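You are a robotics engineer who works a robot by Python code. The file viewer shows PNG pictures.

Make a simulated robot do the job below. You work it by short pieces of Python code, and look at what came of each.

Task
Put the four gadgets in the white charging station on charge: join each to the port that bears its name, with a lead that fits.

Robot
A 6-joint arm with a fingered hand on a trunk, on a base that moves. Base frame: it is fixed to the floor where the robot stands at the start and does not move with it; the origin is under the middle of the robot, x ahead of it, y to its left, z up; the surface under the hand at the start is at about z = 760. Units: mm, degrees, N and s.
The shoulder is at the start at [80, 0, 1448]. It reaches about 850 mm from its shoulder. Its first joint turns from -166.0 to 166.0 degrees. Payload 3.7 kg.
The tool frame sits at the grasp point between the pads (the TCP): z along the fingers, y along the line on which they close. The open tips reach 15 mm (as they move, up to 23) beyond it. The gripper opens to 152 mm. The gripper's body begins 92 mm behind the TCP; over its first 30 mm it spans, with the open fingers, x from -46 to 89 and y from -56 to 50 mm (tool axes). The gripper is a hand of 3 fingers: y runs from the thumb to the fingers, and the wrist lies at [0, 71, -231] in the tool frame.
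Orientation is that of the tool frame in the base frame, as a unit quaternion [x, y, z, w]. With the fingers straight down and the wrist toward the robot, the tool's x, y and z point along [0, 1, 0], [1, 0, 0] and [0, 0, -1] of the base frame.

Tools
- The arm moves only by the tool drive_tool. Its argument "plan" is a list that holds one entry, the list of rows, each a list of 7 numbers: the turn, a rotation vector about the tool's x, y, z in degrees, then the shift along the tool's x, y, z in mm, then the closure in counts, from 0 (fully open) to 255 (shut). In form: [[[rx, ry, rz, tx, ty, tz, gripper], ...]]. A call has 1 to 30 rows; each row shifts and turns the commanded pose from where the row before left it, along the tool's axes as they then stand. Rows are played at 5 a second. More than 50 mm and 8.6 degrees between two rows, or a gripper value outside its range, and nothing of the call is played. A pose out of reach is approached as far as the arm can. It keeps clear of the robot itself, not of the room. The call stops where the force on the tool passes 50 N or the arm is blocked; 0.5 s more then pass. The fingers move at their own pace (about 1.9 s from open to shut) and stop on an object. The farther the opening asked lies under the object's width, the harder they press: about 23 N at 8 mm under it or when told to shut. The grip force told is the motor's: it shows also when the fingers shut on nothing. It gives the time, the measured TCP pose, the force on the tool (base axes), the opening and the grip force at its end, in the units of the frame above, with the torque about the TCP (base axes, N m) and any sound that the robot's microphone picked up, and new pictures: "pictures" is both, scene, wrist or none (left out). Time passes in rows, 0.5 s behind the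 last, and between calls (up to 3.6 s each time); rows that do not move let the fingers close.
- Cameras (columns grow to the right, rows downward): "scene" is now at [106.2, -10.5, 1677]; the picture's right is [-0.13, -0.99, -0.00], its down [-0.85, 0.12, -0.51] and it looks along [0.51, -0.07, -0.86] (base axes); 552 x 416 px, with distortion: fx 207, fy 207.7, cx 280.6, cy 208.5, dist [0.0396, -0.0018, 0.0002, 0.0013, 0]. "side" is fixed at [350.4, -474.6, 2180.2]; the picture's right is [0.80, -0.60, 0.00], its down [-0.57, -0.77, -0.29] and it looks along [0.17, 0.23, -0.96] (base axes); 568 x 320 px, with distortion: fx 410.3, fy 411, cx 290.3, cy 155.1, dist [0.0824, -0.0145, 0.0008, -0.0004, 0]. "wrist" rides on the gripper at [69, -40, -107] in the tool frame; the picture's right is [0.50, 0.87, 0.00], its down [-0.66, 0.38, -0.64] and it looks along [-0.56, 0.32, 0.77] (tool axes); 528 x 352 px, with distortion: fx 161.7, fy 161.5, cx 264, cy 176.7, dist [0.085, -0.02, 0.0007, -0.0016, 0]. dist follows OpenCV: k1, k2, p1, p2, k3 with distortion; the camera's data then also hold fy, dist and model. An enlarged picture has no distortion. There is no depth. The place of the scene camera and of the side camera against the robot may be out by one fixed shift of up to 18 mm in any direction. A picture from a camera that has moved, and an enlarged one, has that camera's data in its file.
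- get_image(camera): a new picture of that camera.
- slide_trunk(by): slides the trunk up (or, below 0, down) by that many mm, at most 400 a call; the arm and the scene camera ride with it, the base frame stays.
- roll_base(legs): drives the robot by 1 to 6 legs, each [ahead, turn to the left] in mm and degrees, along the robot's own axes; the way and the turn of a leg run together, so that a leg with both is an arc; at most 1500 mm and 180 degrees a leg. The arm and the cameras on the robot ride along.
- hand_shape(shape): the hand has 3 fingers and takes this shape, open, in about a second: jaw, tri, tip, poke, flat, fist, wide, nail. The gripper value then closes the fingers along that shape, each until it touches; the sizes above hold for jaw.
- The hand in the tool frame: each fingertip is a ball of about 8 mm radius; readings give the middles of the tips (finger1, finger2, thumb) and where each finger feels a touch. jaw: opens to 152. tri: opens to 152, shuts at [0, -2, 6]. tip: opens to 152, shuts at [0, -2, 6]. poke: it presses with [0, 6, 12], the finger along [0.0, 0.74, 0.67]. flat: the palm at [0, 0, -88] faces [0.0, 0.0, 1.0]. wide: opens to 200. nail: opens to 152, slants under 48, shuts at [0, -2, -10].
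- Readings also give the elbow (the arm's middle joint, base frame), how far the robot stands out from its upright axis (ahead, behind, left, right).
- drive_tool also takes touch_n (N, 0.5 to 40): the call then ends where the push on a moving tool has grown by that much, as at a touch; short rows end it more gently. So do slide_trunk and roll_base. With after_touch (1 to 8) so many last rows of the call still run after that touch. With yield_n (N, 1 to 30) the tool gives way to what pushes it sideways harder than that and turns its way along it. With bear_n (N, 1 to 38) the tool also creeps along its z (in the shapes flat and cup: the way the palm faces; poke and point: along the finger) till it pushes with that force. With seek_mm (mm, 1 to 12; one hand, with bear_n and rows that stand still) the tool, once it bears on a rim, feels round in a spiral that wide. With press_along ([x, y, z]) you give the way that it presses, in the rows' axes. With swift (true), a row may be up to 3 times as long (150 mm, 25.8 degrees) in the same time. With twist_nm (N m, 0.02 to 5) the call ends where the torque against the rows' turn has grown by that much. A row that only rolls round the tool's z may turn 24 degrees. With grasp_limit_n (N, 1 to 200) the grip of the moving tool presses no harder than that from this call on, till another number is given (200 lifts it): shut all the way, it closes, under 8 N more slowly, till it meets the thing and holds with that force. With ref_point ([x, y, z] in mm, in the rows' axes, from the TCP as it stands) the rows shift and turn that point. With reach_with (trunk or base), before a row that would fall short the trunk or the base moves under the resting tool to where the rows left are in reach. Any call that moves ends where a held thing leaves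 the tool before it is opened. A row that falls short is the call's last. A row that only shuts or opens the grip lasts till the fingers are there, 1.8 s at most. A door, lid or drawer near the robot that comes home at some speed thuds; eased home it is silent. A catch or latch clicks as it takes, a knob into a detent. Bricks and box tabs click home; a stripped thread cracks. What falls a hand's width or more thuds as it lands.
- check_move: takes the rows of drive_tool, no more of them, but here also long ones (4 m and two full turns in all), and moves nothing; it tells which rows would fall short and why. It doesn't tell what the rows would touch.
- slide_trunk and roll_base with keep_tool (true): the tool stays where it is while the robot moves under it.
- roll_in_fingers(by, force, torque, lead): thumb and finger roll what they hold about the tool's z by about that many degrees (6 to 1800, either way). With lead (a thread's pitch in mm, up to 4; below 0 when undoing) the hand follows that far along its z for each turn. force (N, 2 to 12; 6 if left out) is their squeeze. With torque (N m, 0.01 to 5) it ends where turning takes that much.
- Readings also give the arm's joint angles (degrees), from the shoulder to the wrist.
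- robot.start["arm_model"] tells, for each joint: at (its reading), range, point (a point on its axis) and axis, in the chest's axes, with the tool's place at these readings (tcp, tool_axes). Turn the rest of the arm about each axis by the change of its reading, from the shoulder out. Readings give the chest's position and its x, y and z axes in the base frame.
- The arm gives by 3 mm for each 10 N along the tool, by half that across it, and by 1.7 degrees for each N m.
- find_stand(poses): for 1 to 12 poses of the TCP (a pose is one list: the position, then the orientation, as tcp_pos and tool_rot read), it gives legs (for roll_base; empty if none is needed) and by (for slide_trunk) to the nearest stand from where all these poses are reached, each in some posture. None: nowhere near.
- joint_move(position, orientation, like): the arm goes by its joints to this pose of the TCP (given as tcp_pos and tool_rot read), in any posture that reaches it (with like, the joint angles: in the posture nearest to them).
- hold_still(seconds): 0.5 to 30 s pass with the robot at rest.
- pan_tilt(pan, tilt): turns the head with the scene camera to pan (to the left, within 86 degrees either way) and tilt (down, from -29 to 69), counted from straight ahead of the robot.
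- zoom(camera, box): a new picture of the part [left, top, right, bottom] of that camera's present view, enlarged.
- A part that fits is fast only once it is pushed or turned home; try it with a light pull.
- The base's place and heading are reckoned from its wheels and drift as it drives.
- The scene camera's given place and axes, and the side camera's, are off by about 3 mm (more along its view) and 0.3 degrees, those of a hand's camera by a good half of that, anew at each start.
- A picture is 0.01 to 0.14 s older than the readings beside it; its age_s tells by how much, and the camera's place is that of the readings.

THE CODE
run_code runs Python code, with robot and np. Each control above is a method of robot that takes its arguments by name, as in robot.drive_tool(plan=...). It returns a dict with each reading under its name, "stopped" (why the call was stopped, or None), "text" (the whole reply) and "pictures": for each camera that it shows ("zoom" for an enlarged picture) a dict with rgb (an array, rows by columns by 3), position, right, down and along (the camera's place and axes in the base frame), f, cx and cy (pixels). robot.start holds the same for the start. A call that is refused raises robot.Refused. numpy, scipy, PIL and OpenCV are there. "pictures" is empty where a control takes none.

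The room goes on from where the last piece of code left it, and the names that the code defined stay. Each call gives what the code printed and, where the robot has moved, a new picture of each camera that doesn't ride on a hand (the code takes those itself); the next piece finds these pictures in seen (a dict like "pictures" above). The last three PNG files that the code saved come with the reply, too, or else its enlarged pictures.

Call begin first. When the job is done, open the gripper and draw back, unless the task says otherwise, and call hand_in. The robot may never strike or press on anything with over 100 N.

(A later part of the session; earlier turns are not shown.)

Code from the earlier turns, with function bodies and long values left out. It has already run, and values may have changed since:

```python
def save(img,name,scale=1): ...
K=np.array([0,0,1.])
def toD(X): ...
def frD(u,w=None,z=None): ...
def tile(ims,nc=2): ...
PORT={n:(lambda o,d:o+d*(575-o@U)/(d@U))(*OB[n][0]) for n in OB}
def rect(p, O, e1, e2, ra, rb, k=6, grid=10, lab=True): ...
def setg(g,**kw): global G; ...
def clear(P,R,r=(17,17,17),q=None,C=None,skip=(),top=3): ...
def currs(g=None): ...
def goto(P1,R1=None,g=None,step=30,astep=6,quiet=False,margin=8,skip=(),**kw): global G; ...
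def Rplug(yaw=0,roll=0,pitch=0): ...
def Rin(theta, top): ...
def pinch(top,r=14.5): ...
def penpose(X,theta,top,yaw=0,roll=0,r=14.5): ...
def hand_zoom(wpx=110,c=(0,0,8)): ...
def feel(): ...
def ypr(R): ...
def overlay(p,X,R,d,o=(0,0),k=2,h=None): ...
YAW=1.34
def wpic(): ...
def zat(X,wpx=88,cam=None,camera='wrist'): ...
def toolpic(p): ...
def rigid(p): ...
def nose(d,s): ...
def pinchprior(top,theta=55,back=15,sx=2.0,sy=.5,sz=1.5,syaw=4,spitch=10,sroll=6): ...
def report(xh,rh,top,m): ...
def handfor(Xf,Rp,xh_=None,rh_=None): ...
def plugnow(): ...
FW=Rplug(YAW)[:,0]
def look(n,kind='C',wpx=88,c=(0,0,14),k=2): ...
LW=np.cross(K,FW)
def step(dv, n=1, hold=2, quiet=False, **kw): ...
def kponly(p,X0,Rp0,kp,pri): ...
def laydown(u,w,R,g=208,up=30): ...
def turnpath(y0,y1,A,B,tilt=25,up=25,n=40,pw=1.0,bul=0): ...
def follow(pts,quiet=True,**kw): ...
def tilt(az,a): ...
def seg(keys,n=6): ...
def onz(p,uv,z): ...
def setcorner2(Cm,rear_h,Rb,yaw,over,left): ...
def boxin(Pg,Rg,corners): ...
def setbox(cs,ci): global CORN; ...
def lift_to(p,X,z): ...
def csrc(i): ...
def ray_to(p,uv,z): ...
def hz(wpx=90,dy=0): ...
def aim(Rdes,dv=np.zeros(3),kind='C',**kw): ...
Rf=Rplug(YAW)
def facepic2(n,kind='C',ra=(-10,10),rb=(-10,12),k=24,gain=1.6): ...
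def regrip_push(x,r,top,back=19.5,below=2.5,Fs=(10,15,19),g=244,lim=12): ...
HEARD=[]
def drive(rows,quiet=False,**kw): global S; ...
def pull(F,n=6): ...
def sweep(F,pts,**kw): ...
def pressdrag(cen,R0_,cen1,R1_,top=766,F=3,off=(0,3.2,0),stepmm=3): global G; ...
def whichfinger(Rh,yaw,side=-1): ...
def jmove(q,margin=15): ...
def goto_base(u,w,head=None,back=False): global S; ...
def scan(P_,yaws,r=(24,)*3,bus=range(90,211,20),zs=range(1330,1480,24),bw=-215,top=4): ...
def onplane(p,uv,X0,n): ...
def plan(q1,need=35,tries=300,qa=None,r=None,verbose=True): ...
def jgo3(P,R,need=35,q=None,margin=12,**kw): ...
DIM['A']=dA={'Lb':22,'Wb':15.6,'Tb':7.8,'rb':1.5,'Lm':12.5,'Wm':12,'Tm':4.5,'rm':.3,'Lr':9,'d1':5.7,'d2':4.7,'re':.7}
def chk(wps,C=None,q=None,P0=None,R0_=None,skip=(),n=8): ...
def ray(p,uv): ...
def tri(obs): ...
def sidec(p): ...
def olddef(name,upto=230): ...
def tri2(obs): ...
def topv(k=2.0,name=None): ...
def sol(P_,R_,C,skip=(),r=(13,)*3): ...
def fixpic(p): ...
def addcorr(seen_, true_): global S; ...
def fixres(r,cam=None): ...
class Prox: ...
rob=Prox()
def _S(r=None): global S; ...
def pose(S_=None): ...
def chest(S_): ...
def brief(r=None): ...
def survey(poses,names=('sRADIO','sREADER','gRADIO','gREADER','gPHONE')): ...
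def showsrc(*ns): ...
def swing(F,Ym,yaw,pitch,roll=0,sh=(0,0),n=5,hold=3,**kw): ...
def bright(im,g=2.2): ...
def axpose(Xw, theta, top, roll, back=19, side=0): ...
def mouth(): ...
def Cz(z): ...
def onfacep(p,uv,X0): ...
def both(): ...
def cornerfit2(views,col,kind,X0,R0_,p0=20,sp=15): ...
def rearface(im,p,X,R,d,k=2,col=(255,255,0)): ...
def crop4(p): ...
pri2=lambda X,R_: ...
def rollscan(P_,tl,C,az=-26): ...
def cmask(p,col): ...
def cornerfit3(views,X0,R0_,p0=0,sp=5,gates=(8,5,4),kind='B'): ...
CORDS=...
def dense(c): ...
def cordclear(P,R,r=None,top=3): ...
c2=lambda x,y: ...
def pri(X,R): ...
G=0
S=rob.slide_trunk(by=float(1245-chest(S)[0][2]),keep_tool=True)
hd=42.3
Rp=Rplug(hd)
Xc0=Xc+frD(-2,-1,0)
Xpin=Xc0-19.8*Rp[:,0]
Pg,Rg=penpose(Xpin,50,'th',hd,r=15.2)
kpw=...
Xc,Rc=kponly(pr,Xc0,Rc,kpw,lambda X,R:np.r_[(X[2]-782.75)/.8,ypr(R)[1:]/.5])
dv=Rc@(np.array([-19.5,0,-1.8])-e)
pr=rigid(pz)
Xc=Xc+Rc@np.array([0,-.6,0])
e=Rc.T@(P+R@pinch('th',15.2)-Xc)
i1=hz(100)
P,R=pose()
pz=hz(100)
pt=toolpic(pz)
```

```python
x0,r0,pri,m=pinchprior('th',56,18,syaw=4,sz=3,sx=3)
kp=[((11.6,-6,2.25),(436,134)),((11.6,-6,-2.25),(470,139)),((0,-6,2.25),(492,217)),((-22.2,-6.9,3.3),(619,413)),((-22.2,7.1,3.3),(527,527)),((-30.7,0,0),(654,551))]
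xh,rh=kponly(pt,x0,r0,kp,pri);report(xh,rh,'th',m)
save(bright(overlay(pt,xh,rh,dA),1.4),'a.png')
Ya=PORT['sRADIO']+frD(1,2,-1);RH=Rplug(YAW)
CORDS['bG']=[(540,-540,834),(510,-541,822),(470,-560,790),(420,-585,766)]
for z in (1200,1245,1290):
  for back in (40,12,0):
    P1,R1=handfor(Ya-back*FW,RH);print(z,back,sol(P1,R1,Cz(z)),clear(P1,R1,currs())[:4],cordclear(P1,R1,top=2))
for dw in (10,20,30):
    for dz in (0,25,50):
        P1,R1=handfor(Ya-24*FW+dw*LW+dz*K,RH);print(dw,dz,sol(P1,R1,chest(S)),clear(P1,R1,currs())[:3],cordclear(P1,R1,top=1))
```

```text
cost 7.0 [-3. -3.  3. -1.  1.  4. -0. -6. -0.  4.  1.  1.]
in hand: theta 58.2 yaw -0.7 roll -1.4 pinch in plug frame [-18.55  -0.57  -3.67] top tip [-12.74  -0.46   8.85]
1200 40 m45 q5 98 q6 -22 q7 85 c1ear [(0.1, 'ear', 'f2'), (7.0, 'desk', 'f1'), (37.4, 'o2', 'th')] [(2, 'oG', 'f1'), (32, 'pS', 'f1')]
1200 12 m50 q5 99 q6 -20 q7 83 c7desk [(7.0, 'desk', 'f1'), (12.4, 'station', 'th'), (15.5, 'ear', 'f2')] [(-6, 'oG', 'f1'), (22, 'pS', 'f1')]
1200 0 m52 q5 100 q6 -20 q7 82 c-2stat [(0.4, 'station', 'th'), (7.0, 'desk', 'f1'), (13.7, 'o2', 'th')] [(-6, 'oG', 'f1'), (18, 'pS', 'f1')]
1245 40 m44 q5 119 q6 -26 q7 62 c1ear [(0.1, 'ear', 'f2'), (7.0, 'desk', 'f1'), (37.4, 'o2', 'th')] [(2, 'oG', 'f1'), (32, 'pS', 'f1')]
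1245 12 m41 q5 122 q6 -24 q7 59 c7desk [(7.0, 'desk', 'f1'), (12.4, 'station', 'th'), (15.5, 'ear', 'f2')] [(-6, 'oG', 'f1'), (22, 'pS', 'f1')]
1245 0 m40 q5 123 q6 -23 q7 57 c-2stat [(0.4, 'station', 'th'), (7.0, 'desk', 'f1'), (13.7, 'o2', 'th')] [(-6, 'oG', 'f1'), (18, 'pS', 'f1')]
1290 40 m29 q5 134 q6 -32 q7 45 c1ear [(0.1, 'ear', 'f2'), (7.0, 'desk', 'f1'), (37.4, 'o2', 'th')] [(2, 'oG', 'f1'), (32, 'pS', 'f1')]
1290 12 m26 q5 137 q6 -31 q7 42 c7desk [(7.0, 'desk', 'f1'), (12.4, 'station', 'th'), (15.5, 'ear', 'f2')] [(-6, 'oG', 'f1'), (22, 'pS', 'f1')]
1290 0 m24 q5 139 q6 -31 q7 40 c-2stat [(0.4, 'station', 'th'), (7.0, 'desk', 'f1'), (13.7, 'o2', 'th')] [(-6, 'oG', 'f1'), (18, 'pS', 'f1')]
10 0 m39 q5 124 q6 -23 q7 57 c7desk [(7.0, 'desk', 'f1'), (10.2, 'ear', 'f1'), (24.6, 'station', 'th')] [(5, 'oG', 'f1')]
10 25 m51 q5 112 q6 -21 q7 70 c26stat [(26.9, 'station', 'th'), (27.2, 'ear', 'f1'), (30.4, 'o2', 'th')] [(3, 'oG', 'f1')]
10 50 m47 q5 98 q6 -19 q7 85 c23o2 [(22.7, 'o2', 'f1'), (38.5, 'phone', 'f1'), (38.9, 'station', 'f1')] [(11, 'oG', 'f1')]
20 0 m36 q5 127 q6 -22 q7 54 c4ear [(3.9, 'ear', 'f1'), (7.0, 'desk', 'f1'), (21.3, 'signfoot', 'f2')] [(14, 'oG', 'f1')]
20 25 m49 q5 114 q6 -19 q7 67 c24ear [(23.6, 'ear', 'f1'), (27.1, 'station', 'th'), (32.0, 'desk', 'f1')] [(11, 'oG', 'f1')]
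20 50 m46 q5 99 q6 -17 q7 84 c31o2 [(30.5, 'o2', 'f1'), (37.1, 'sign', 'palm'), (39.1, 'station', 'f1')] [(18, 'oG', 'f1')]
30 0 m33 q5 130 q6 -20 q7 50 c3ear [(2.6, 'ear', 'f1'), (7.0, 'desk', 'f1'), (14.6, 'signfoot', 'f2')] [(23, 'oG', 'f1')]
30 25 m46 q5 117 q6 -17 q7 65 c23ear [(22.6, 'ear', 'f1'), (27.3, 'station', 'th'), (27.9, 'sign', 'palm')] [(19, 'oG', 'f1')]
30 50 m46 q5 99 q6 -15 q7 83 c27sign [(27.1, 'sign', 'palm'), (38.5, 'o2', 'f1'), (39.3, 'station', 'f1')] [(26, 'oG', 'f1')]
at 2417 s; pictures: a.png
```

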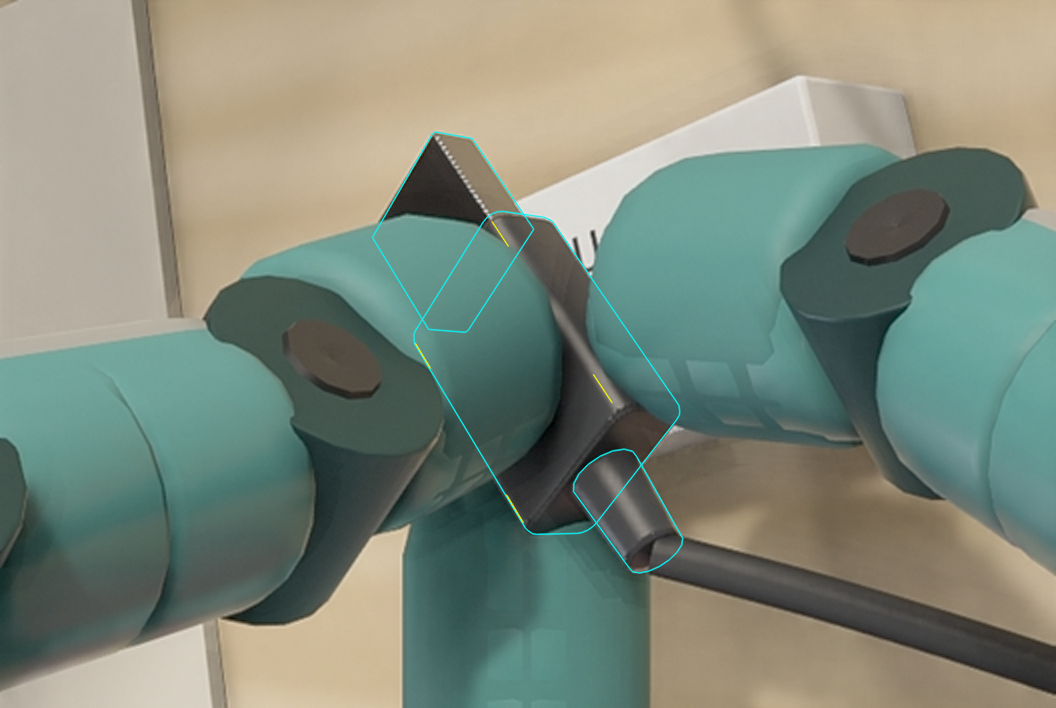

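```python
S=rob.slide_trunk(by=-20,keep_tool=True)
wps=[handfor(frD(450,-395,875),Rplug(30)),handfor(frD(500,-385,890),Rplug(14)),handfor(Ya-30*FW+18*LW+85*K,RH),handfor(Ya-26*FW+18*LW+45*K,RH)]
chk(wps);print([cordclear(*w,top=1) for w in wps])
ims=[]
for w_ in wps:
    goto(*w_,step=10,astep=4,quiet=True,margin=4,touch_n=3)
    if S['stopped']: break
brief();feel();topv(2,'c.png');save(wpic()['rgb'],'b.png',2)
```

```text
[ 434. -406.  881.] [ 33   3   0 107  94 -77 110] m 27 jump 2 (38.2, 'ear', 'f2')
[ 481. -391.  896.] [ 19  -2   0 116  80 -49 116] m 31 jump 4 (62.0, 'o2', 'f1')
[ 517. -358.  870.] [  0  -5   0 113  63 -20 122] m 31 jump 4 (31.6, 'sign', 'palm')
[ 521. -358.  830.] [  0  -5   0 104  88 -18  96] m 35 jump 4 (30.1, 'o2', 'f1')
[[(75, 'oG', 'f1')], [(58, 'oG', 'f1')], [(39, 'oG', 'f1')], [(17, 'oG', 'f1')]]
t2429  | D [ 523.3 -357.7  830. ] F [-0.9 -0.1 -0.4] T [ 0.   -0.04  0.03] grip 8.5 9.5 q [  0.  -5.   0. 104.  88. -18.  96.] 
tips [[12.7, 7.2, 6.0], [-13.4, 8.4, 5.7], [0.7, -6.0, 3.8]] touch [[6.7, 6.2, 5.5], [-8.3, 7.0, 6.4], [-0.3, -1.1, 8.2]]
  tipsD [[525.0, -370.1, 820.4], [523.2, -344.1, 820.2], [529.7, -358.2, 833.1]]  touchD [[524.9, -364.2, 821.7], [524.7, -349.1, 820.9], [530.8, -357.1, 826.6]]
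at 2429 s; pictures: scene, side, c.png, b.png
```

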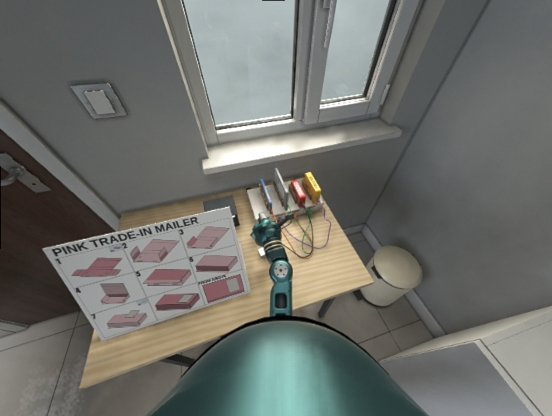

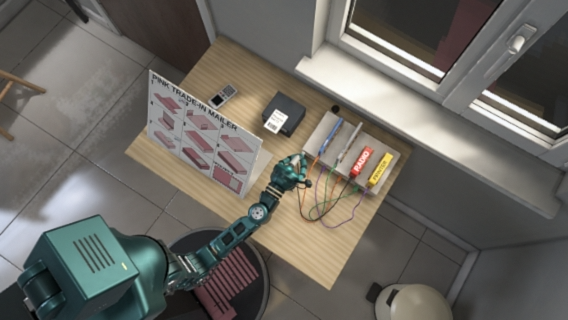

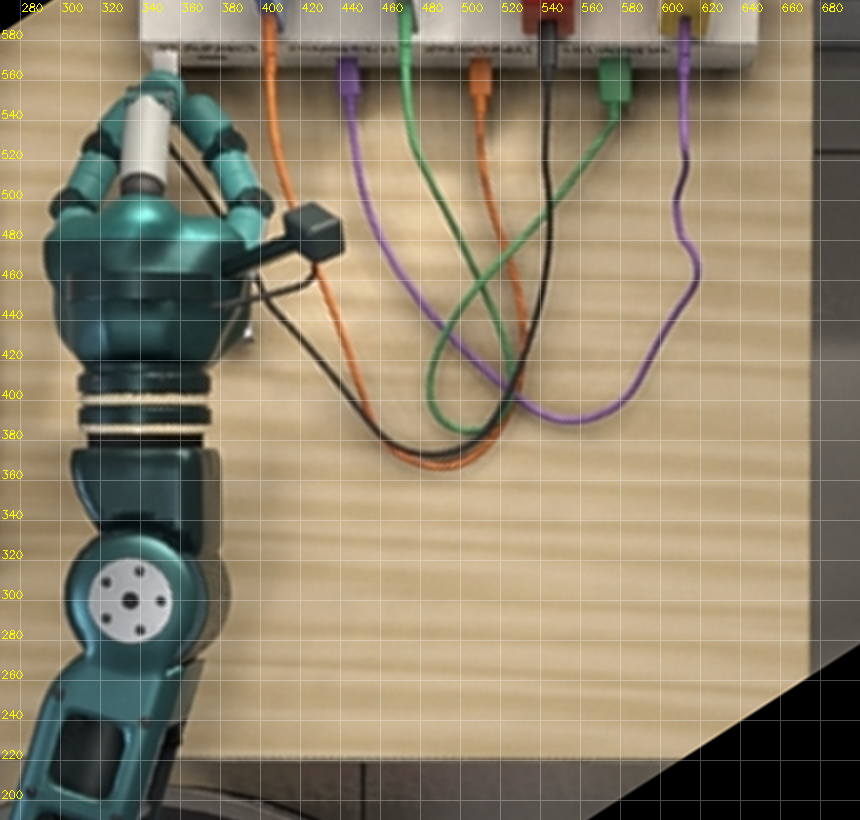

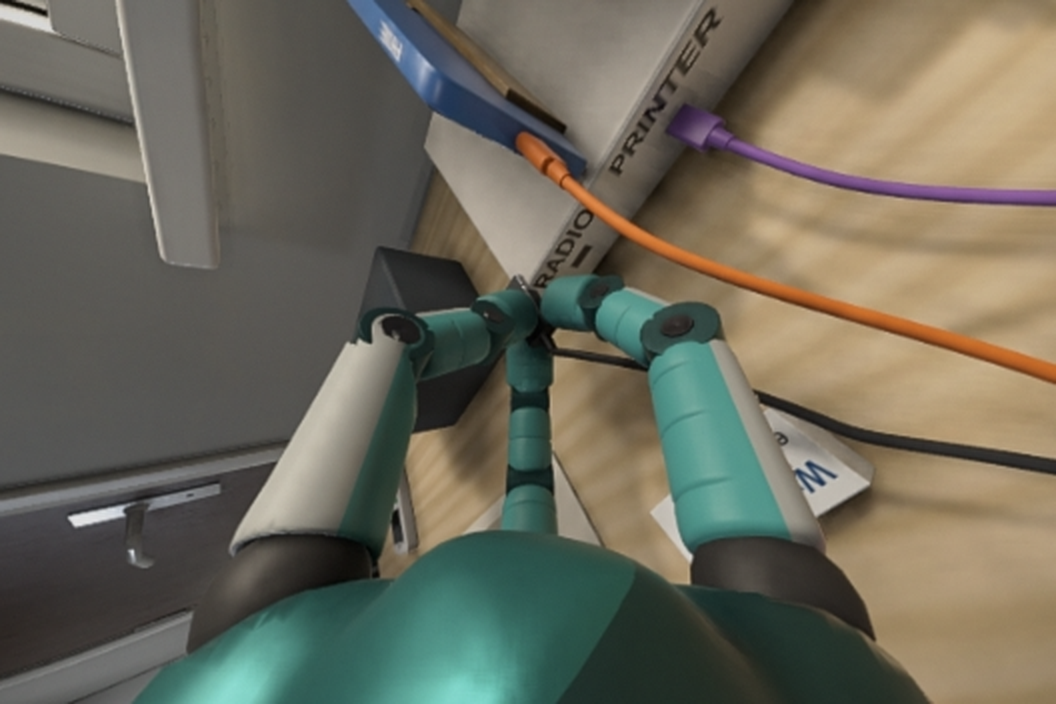

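```python
wps=[handfor(Ya-21*FW+14*LW+18*K,RH),handfor(Ya-20*FW+10*LW+3*K,RH),handfor(Ya-20*FW+1.5*K,RH)]
chk(wps)
for w_ in wps:
    goto(*w_,step=3.5,astep=3,quiet=True,margin=2,touch_n=2.5)
    if S['stopped']: break
step([0,0,0],hold=3);feel()
pz=hz(100);pt=toolpic(pz);save(bright(overlay(pt,xh,rh,dA),1.5),'a.png')
p,Y,im=look('sRADIO','A')
save(wpic()['rgb'],'b.png',2);save(zat(PORT['sRADIO']-20*FW,60,camera='side')['rgb'],'c.png',2)
```

```text
[ 526. -362.  803.] [  1  -4   0  97 106 -19  78] m 44 jump 3 (21.9, 'ear', 'f1')
[ 527. -366.  788.] [  1  -3   0  93 114 -21  69] m 50 jump 1 (10.0, 'desk', 'f1')
[ 527. -376.  786.] [  3  -3   0  92 113 -23  70] m 50 jump 0 (8.5, 'desk', 'f1')
t2435  | D [ 527.8 -375.3  787.5] F [-0.1  0.   0.2] T [-0.01 -0.01  0.  ] grip 8.7 9.8 q [  3.  -2.   0.  92. 113. -23.  69.] mean F [ 0.  -0.  -0.2]
tips [[12.7, 7.2, 6.0], [-13.4, 8.4, 5.7], [-0.5, -6.2, 5.3]] touch [[6.6, 6.6, 5.4], [-8.9, 7.1, 6.3], [0.4, -0.6, 7.3]]
  tipsD [[529.6, -387.8, 778.0], [527.7, -361.7, 777.6], [535.5, -374.5, 790.0]]  touchD [[529.2, -381.7, 778.9], [529.1, -366.2, 778.3], [534.3, -375.4, 784.2]]
port score 0.36 [ 565.7 -375.1  779.2] port - nose tip (f,l,n) [ 6.8 -1.9 -2.4] plug ypr [ 1.5  0.3 -0.4]
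at 2435 s; pictures: scene, side, a.png, b.png, c.png
```

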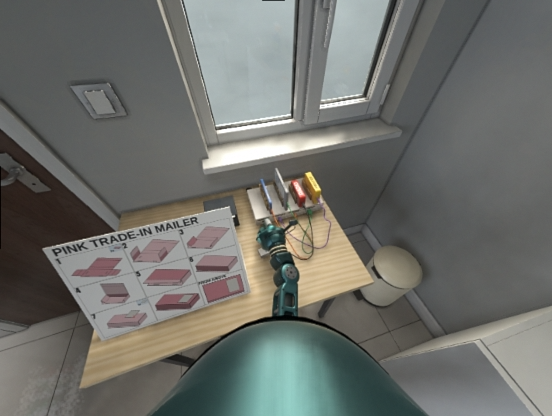

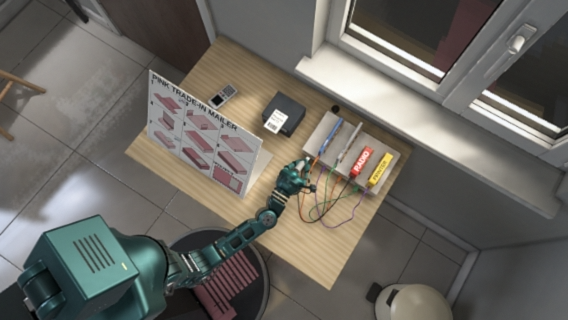

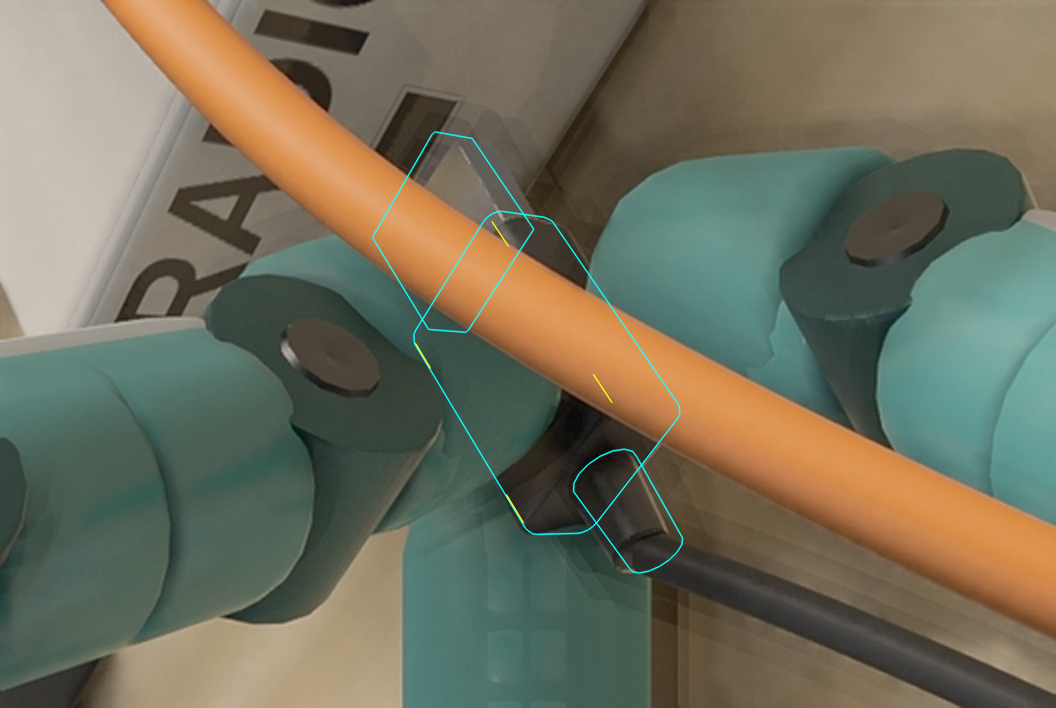

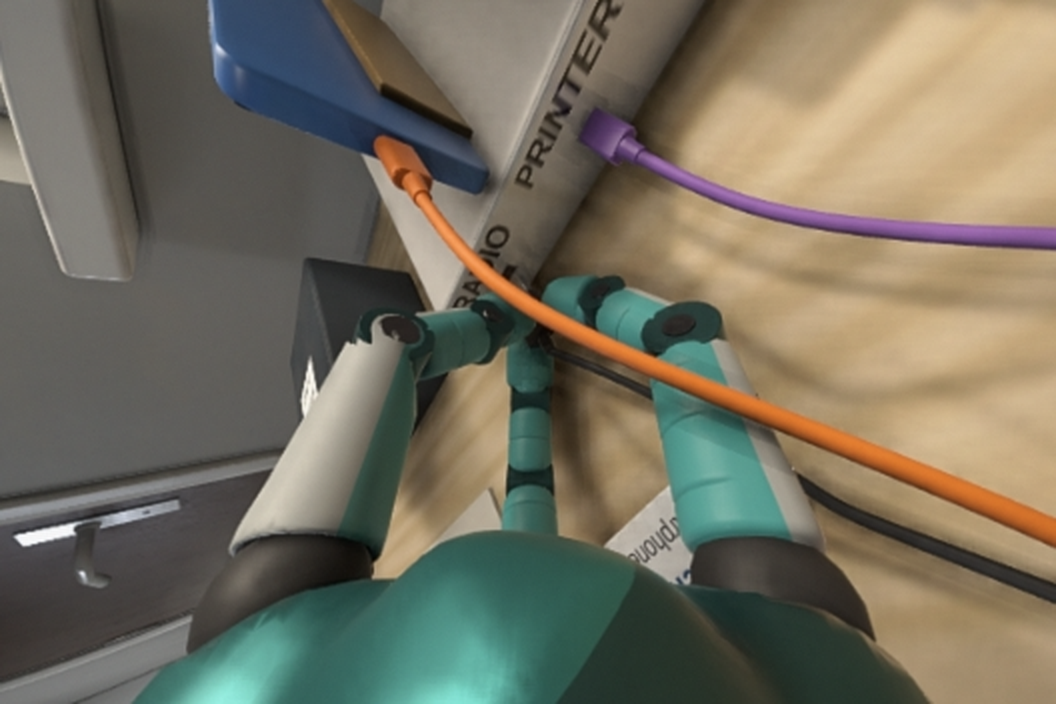

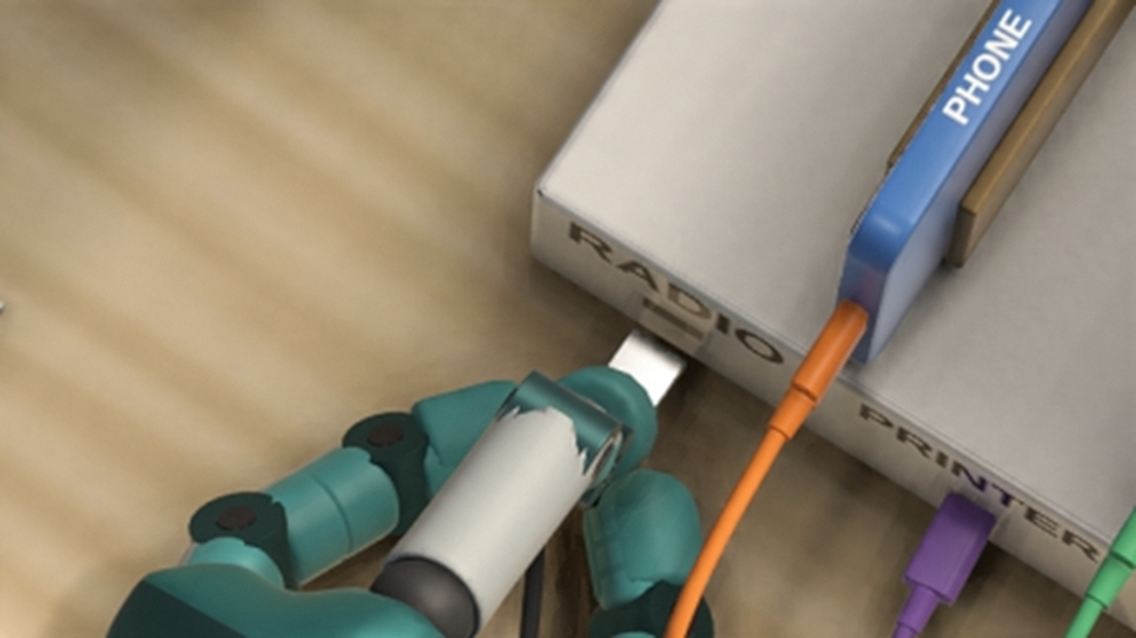

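```python
pq=hand_zoom(44,(0,5,32));save(bright(pq['rgb'],2.0),'a.png',2)
x0,r0,pri,m=pinchprior('th',61,18.5,syaw=3,sz=3,sx=2,sroll=3)
kp=[((11.6,-6,2.25),(456,142)),((0,-6,2.25),(505,218)),((-22.2,7.1,3.3),(524,525)),((-30.7,0,0),(648,549))]
xh,rh=kponly(pt,xh,rh,kp,pri);report(xh,rh,'th',m)
save(bright(overlay(toolpic(pq),xh,rh,dA),2.0),'b.png')
pr=rigid(pz);Xp,Rp_=plugnow();nt=Xp+dA['Lm']*Rp_[:,0];print(ypr(Rp_))
for du in (0,1.5):
    Q=np.array([onfacep(pr,c,PORT['sRADIO']+du*FW) for c in [(408,92),(455,102)]]);print(du,(Rf.T@(Q-nt).T).T.round(1).tolist())
```

```text
cost 3.8 [-1. -4.  2.  5. -0.  1. -0. -3.]
in hand: theta 63.9 yaw 0.9 roll -0.6 pinch in plug frame [-17.92  -0.11  -4.02] top tip [-12.25  -0.19   8.8 ]
[ 3.18 -5.38  0.4 ]
0 [[7.2, -5.4, 3.5], [7.2, -5.4, -1.9]]
1.5 [[8.7, -4.5, 2.2], [8.7, -4.5, -3.3]]
at 2435 s; pictures: a.png, b.png
```

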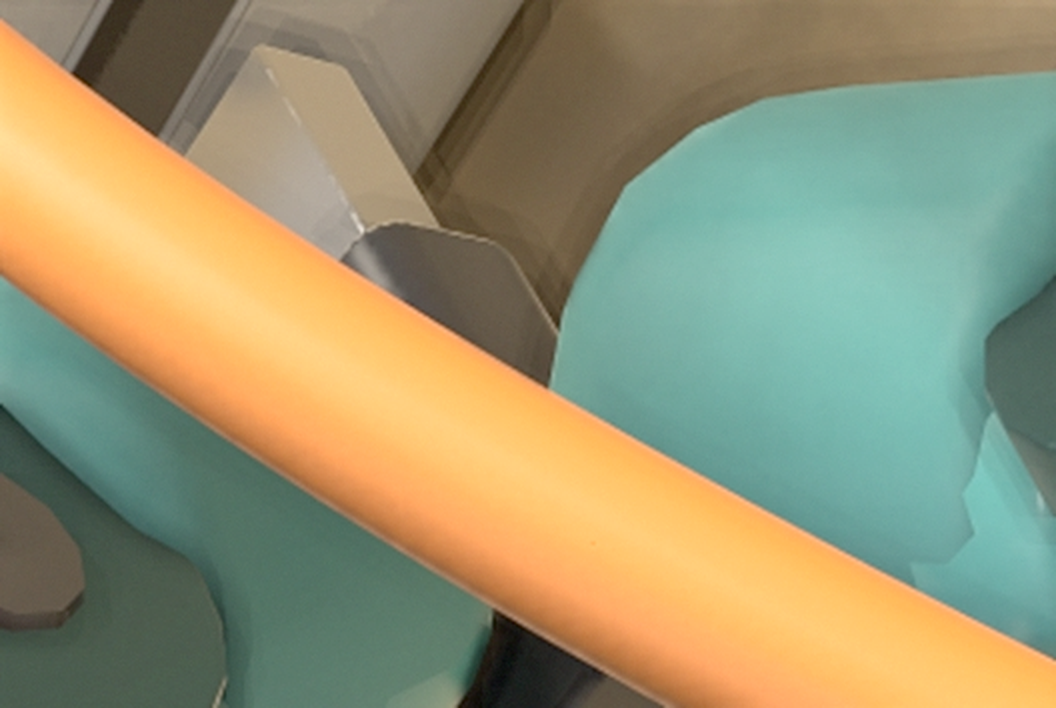

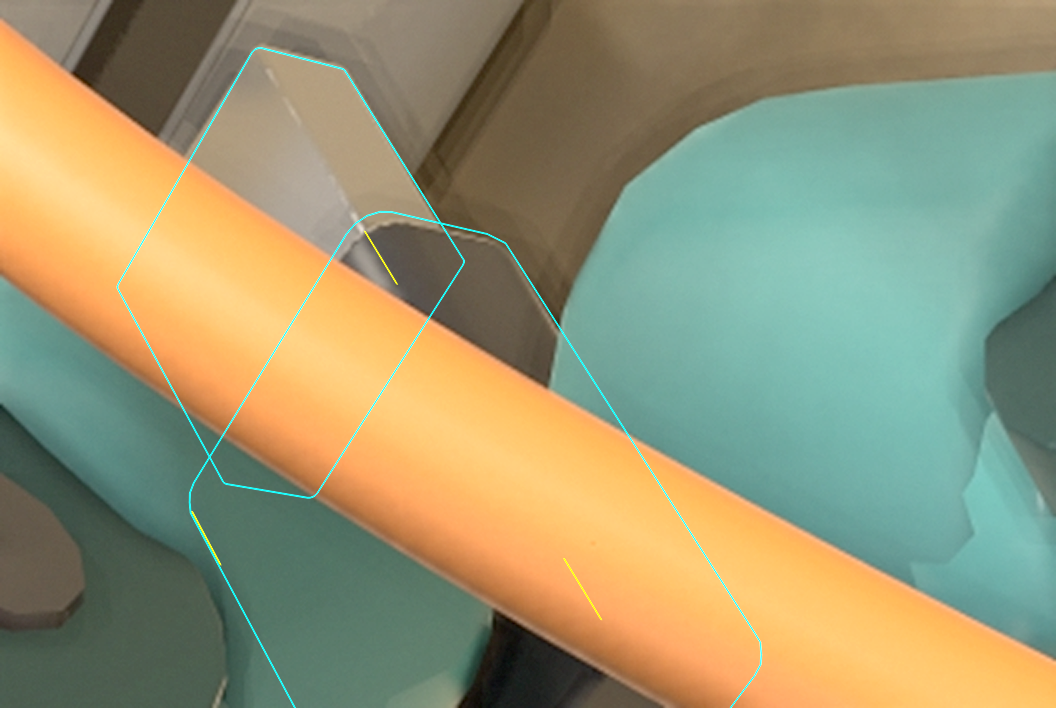

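```python
for pi in (-4,-2,0):
    Rd=Rplug(YAW+.5,0,pi)
    for back in (0,10):
        P1,R1=handfor(nt+(7.5+back)*FW-11.6*Rd[:,0],Rd);print(pi,back,sol(P1,R1,chest(S),('station',)),clear(P1,R1,currs(),skip=('station',))[:3])
```

```text
-4 0 m40 q5 123 q6 -21 q7 58 c10desk [(9.1, 'desk', 'f2'), (15.5, 'ear', 'f2'), (20.5, 'o2', 'th')]
-4 10 m39 q5 124 q6 -21 q7 57 c10desk [(9.1, 'desk', 'f2'), (17.0, 'o2', 'th'), (21.2, 'ear', 'f2')]
-2 0 m32 q5 131 q6 -24 q7 50 c9desk [(8.0, 'desk', 'f2'), (12.4, 'ear', 'f2'), (21.6, 'o2', 'th')]
-2 10 m31 q5 132 q6 -23 q7 49 c9desk [(8.0, 'desk', 'f2'), (17.4, 'ear', 'f2'), (17.5, 'o2', 'th')]
0 0 m26 q5 137 q6 -26 q7 44 c8desk [(7.0, 'desk', 'f2'), (9.5, 'ear', 'f2'), (22.7, 'o2', 'th')]
0 10 m25 q5 138 q6 -26 q7 43 c8desk [(7.0, 'desk', 'f2'), (13.7, 'ear', 'f2'), (18.1, 'o2', 'th')]
at 2435 s; pictures: none, as the robot has not moved
```

```python
aim(Rplug(YAW+.7,0,-.7),4.8*FW+1.0*LW+.4*K,kind='A',touch_n=3);brief()
def view():
    pq=hand_zoom(50,(0,2,33));return pq,zat(PORT['sRADIO']-6*FW,24,camera='side')
pq,sz=view();save(bright(overlay(toolpic(pq),xh,rh,dA),2.0),'a.png');save(sz['rgb'],'c.png',2)
pr=rigid(pq);save(bright(rect(pr,PORT['sRADIO'],-LW,K,(-12,12),(-9,9),30,2),2),'b.png');print(ypr(plugnow()[1]))
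```

```text
t2436  | D [ 531.9 -373.9  785.1] F [-0.4 -1.  -0.7] T [-0.01  0.    0.  ] grip 8.7 9.9 q [  2.  -2.   0.  88. 134. -25.  48.] mean F [-0.1  0.3  0.1]
[ 1.68 -1.05 -0.07]
at 2436 s; pictures: scene, side, a.png, c.png, b.png
```

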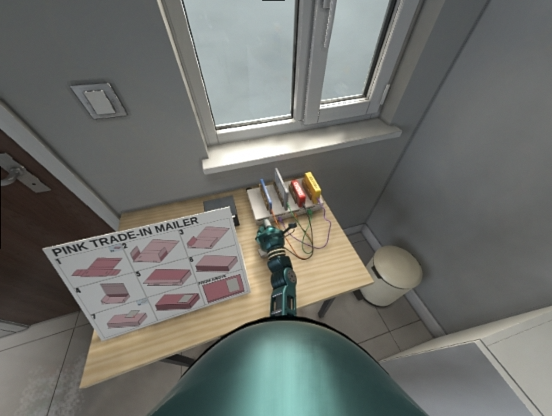

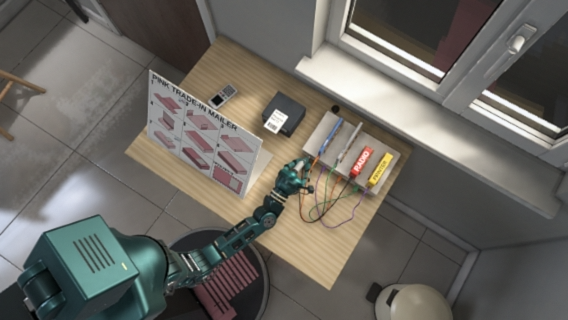

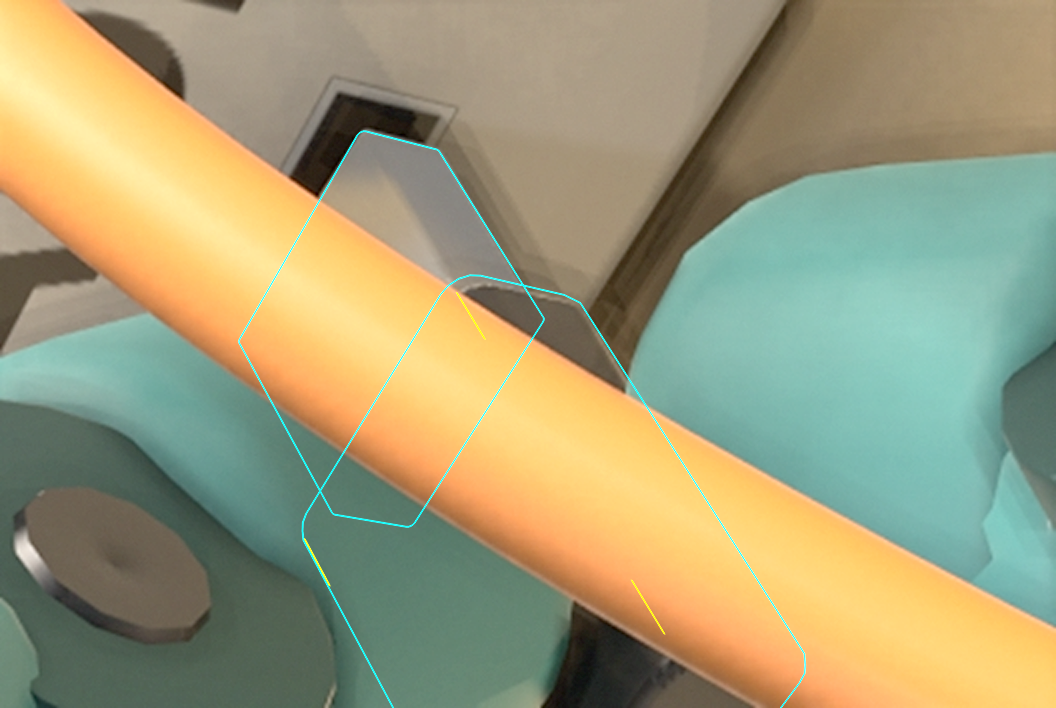

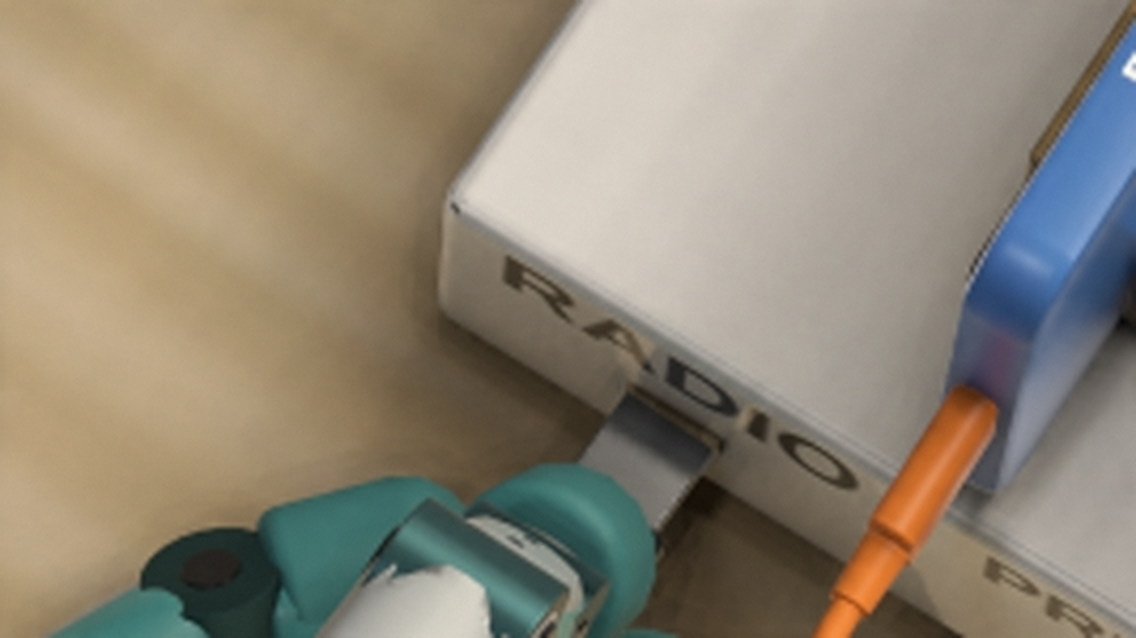

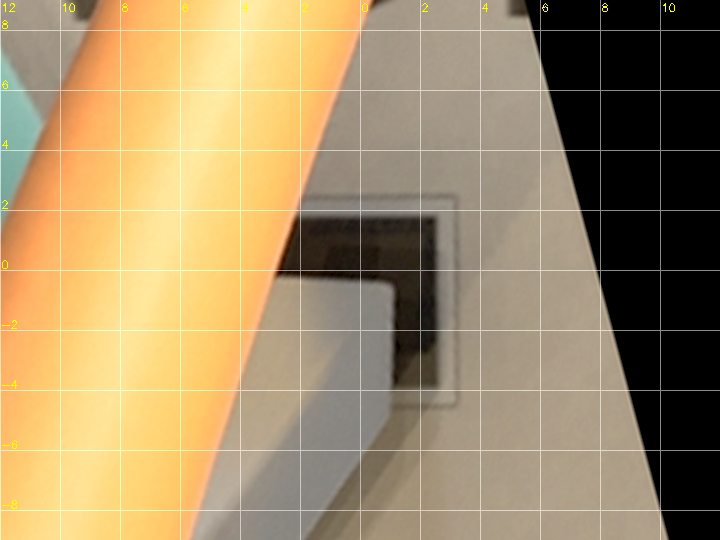

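```python
nh=len(HEARD);P0=pose()[0]
step(9*FW,18,0,touch_n=2.5);print('moved',Rplug(YAW).T@(pose()[0]-P0));feel()
pq,sz=view();save(bright(overlay(toolpic(pq),xh,rh,dA),2.0),'a.png');save(sz['rgb'],'c.png',2)
pr=rigid(pq);save(bright(rect(pr,PORT['sRADIO'],-LW,K,(-12,12),(-9,9),30,2),2),'b.png')
```

```text
t2439 STOP: stopped in row 14: the force on the tool changed by as much as was ask | D [ 535.5 -374.1  785. ] F [0.  1.2 0.6] T [ 0.02 -0.04  0.01] grip 8.6 10.3 q [  2.  -2.   0.  87. 135. -25.  47.] 
moved [ 3.56 -0.27 -0.1 ]
tips [[12.7, 7.2, 6.0], [-13.4, 8.4, 5.7], [-0.3, -6.7, 4.2]] touch [[6.9, 7.4, 6.0], [-7.9, 7.4, 6.2], [0.7, -1.6, 8.1]]
  tipsD [[537.7, -386.6, 775.7], [536.6, -360.5, 775.1], [542.3, -373.7, 789.0]]  touchD [[537.6, -380.8, 775.6], [537.5, -366.0, 775.7], [543.5, -374.6, 782.7]]
at 2439 s; pictures: scene, side, a.png, c.png, b.png
```

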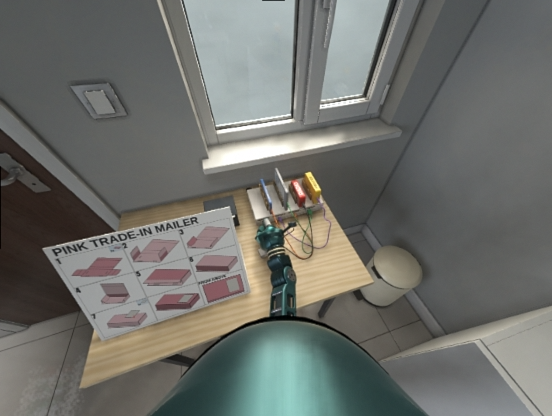

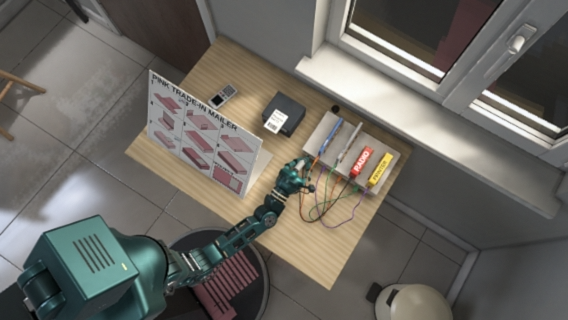

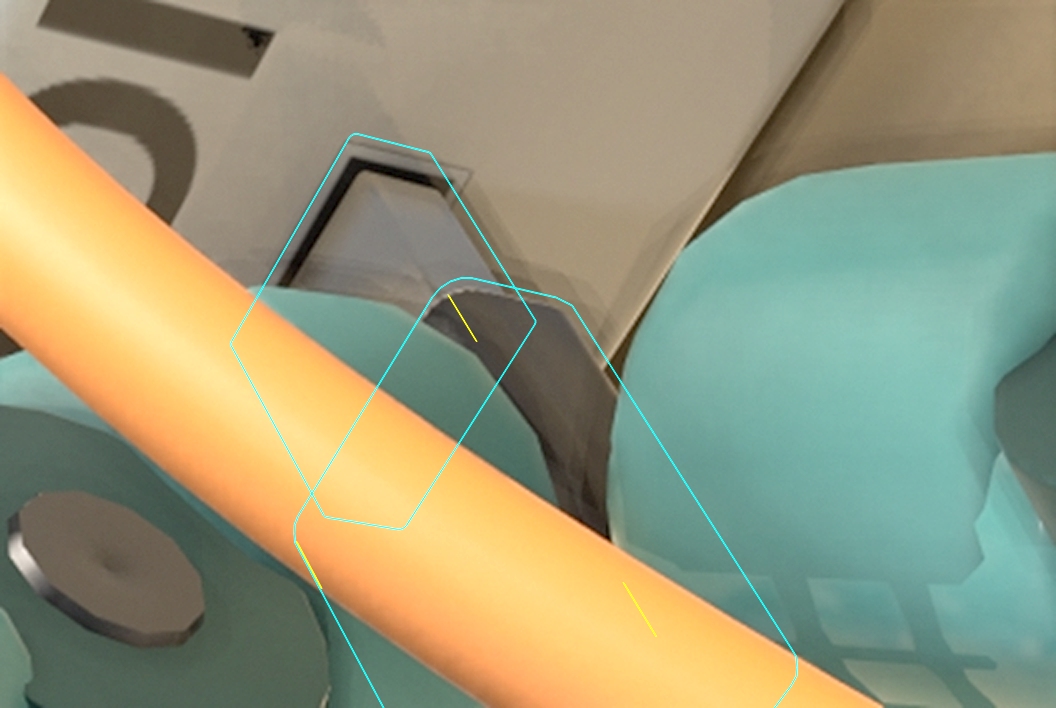

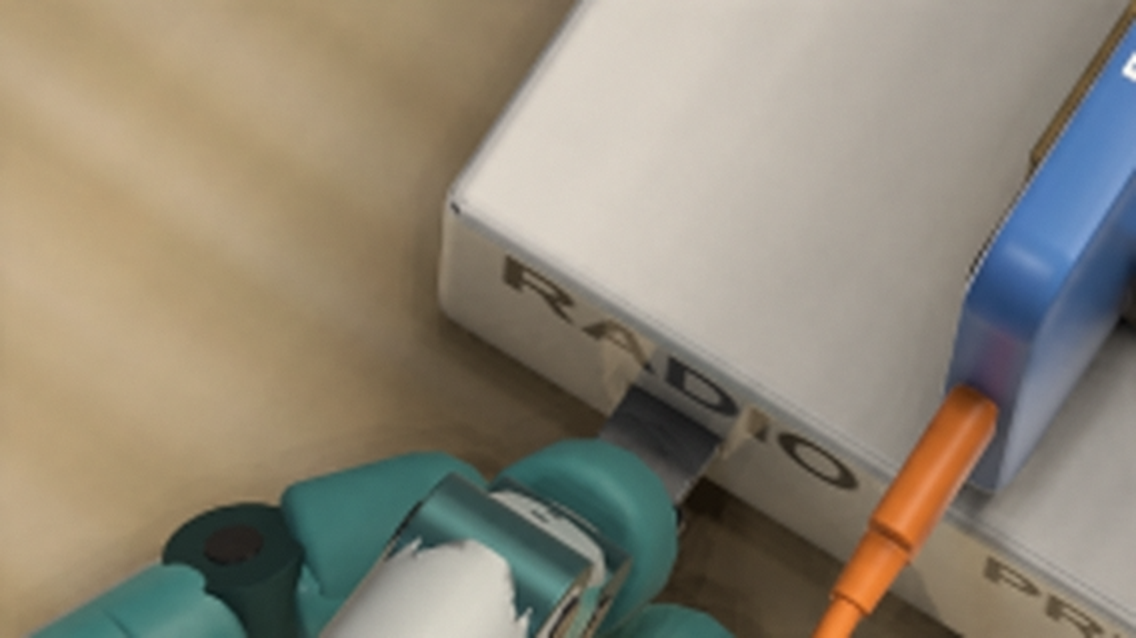

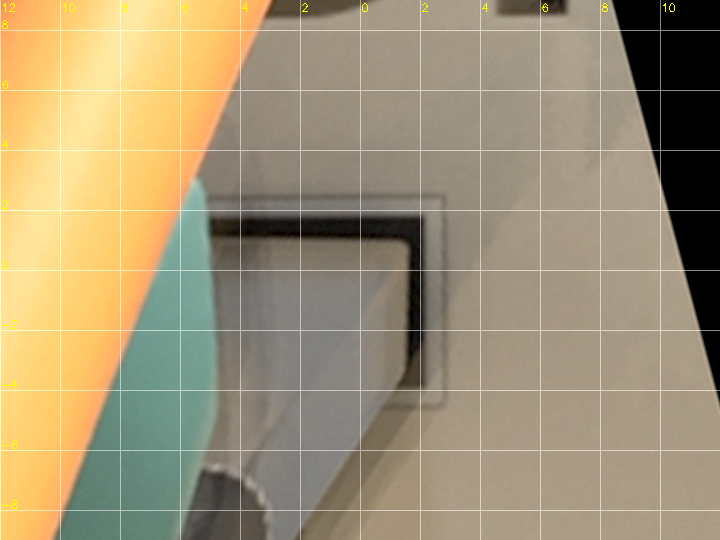

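```python
ims=[];ss=[]
def both():
    ims.append(bright(hz(100)['rgb'],1.8));ss.append(zat(PORT['sRADIO']-8*FW,30,camera='side')['rgb'])
sweep(8,[(0,0)]*7,grasp_limit_n=12);both();feel()
if len(HEARD)==nh: sweep(12,[(0,0)]*7);both();feel()
save(tile(ims),'a.png',1.5);save(tile(ss),'c.png',1.3)
```

```text
t2442  | D [ 539.4 -374.   784.9] F [-5.9  0.3  1.1] T [-0.04  0.04 -0.01] grip 9.3 12.0 q [  1.  -1.   0.  86. 136. -25.  46.] mean F [-5.2  0.5  0.6]
moved [ 3.9 -0.1 -0.1]
tips [[12.4, 7.5, 6.4], [-13.4, 8.4, 5.7], [-0.3, -6.7, 4.2]] touch [[7.1, 7.2, 5.2], [-8.7, 7.1, 4.7], [0.2, 0.8, 6.7]]
  tipsD [[541.8, -386.3, 775.2], [540.4, -360.5, 775.0], [546.2, -373.7, 788.9]]  touchD [[540.8, -381.0, 776.0], [540.2, -365.2, 776.5], [545.0, -374.1, 781.1]]
t2444  | D [ 541.6 -374.2  784.4] F [-12.2   1.    0.8] T [-0.06  0.04  0.03] grip 9.0 12.3 q [  1.  -0.   0.  85. 135. -25.  46.] mean F [-10.5   0.6   1. ]
moved [ 2.2 -0.2 -0.5]
tips [[12.4, 7.5, 6.4], [-13.4, 8.4, 5.7], [-0.3, -6.7, 4.2]] touch [[7.1, 7.4, 6.0], [-7.6, 7.4, 5.2], [0.0, 0.0, 6.6]]
  tipsD [[544.0, -386.5, 774.7], [542.6, -360.7, 774.5], [548.4, -373.9, 788.4]]  touchD [[543.6, -381.2, 775.0], [542.7, -366.5, 775.5], [547.4, -374.1, 781.4]]
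at 2444 s; pictures: scene, side, a.png, c.png
```

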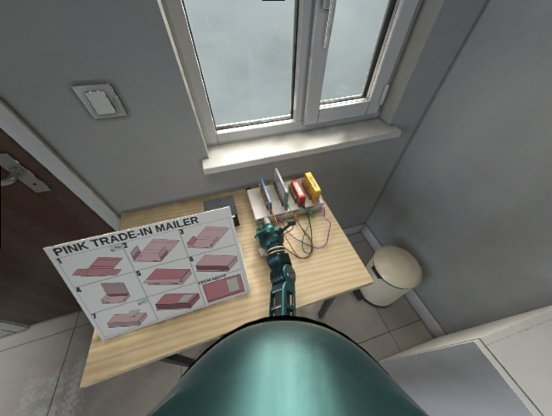

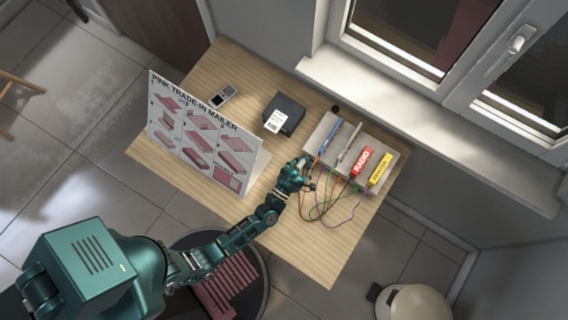

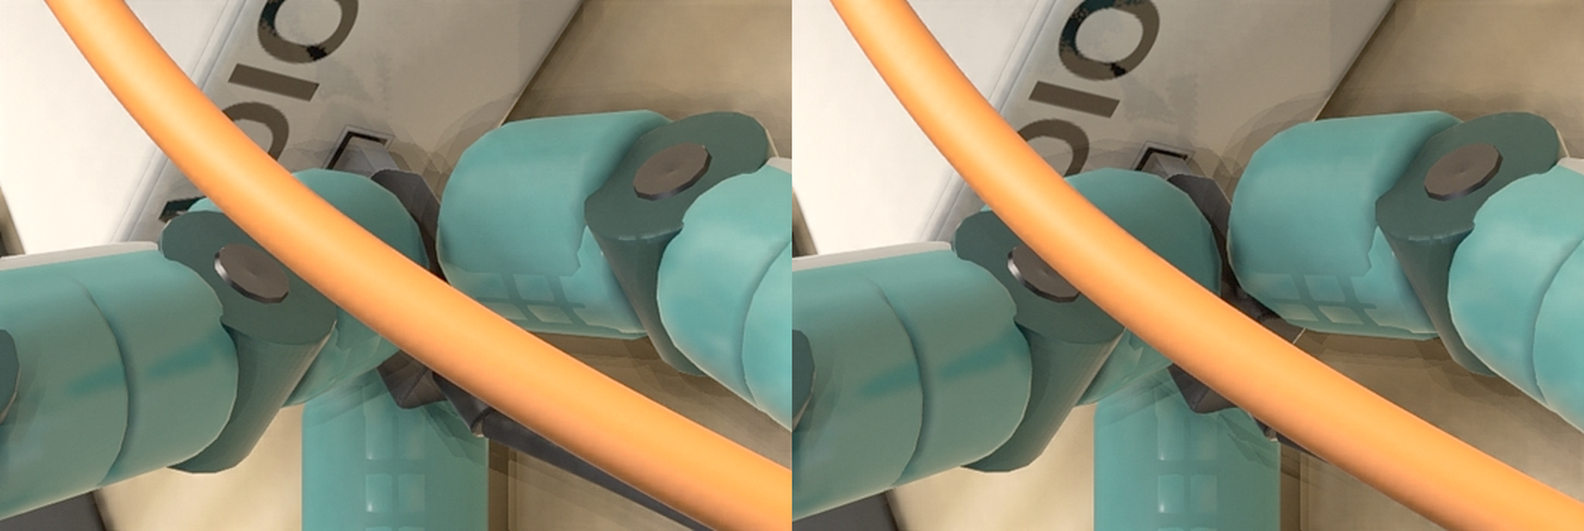

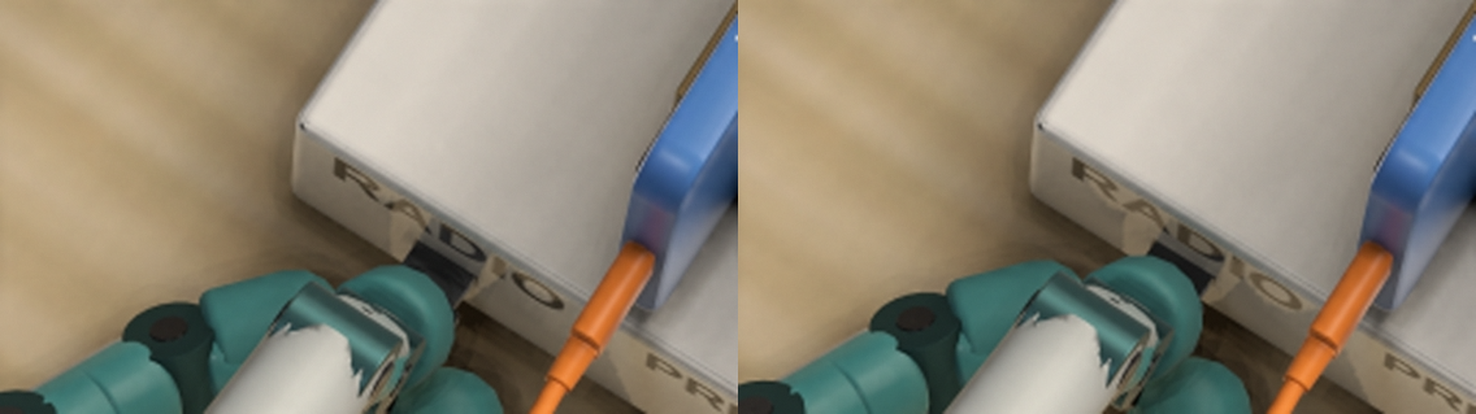

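```python
ims=ims[-1:];ss=ss[-1:]
sweep(15,[(0,0),(0,-.2),(0,-.3)]+[(0,-.3)]*4,grasp_limit_n=14);both();feel()
save(tile(ims),'a.png',1.5);save(tile(ss),'c.png',1.3)
```

```text
t2446  | D [ 543.3 -373.4  785.2] F [-14.8   0.6   3. ] T [-0.02  0.07  0.01] grip 9.6 14.5 q [  1.  -0.   0.  85. 136. -25.  46.] mean F [-14.7   0.4   2.6]
moved [1.7 0.8 0.8]
tips [[11.8, 6.8, 5.4], [-13.4, 8.4, 5.7], [-0.2, -5.0, 4.6]] touch [[7.3, 7.0, 5.4], [-8.2, 6.9, 4.6], [0.5, -0.4, 6.5]]
  tipsD [[545.1, -385.1, 776.6], [544.3, -359.9, 775.3], [549.6, -373.1, 787.5]]  touchD [[545.0, -380.6, 776.4], [544.1, -365.1, 777.0], [549.2, -373.8, 782.6]]
at 2446 s; pictures: scene, side, a.png, c.png
```

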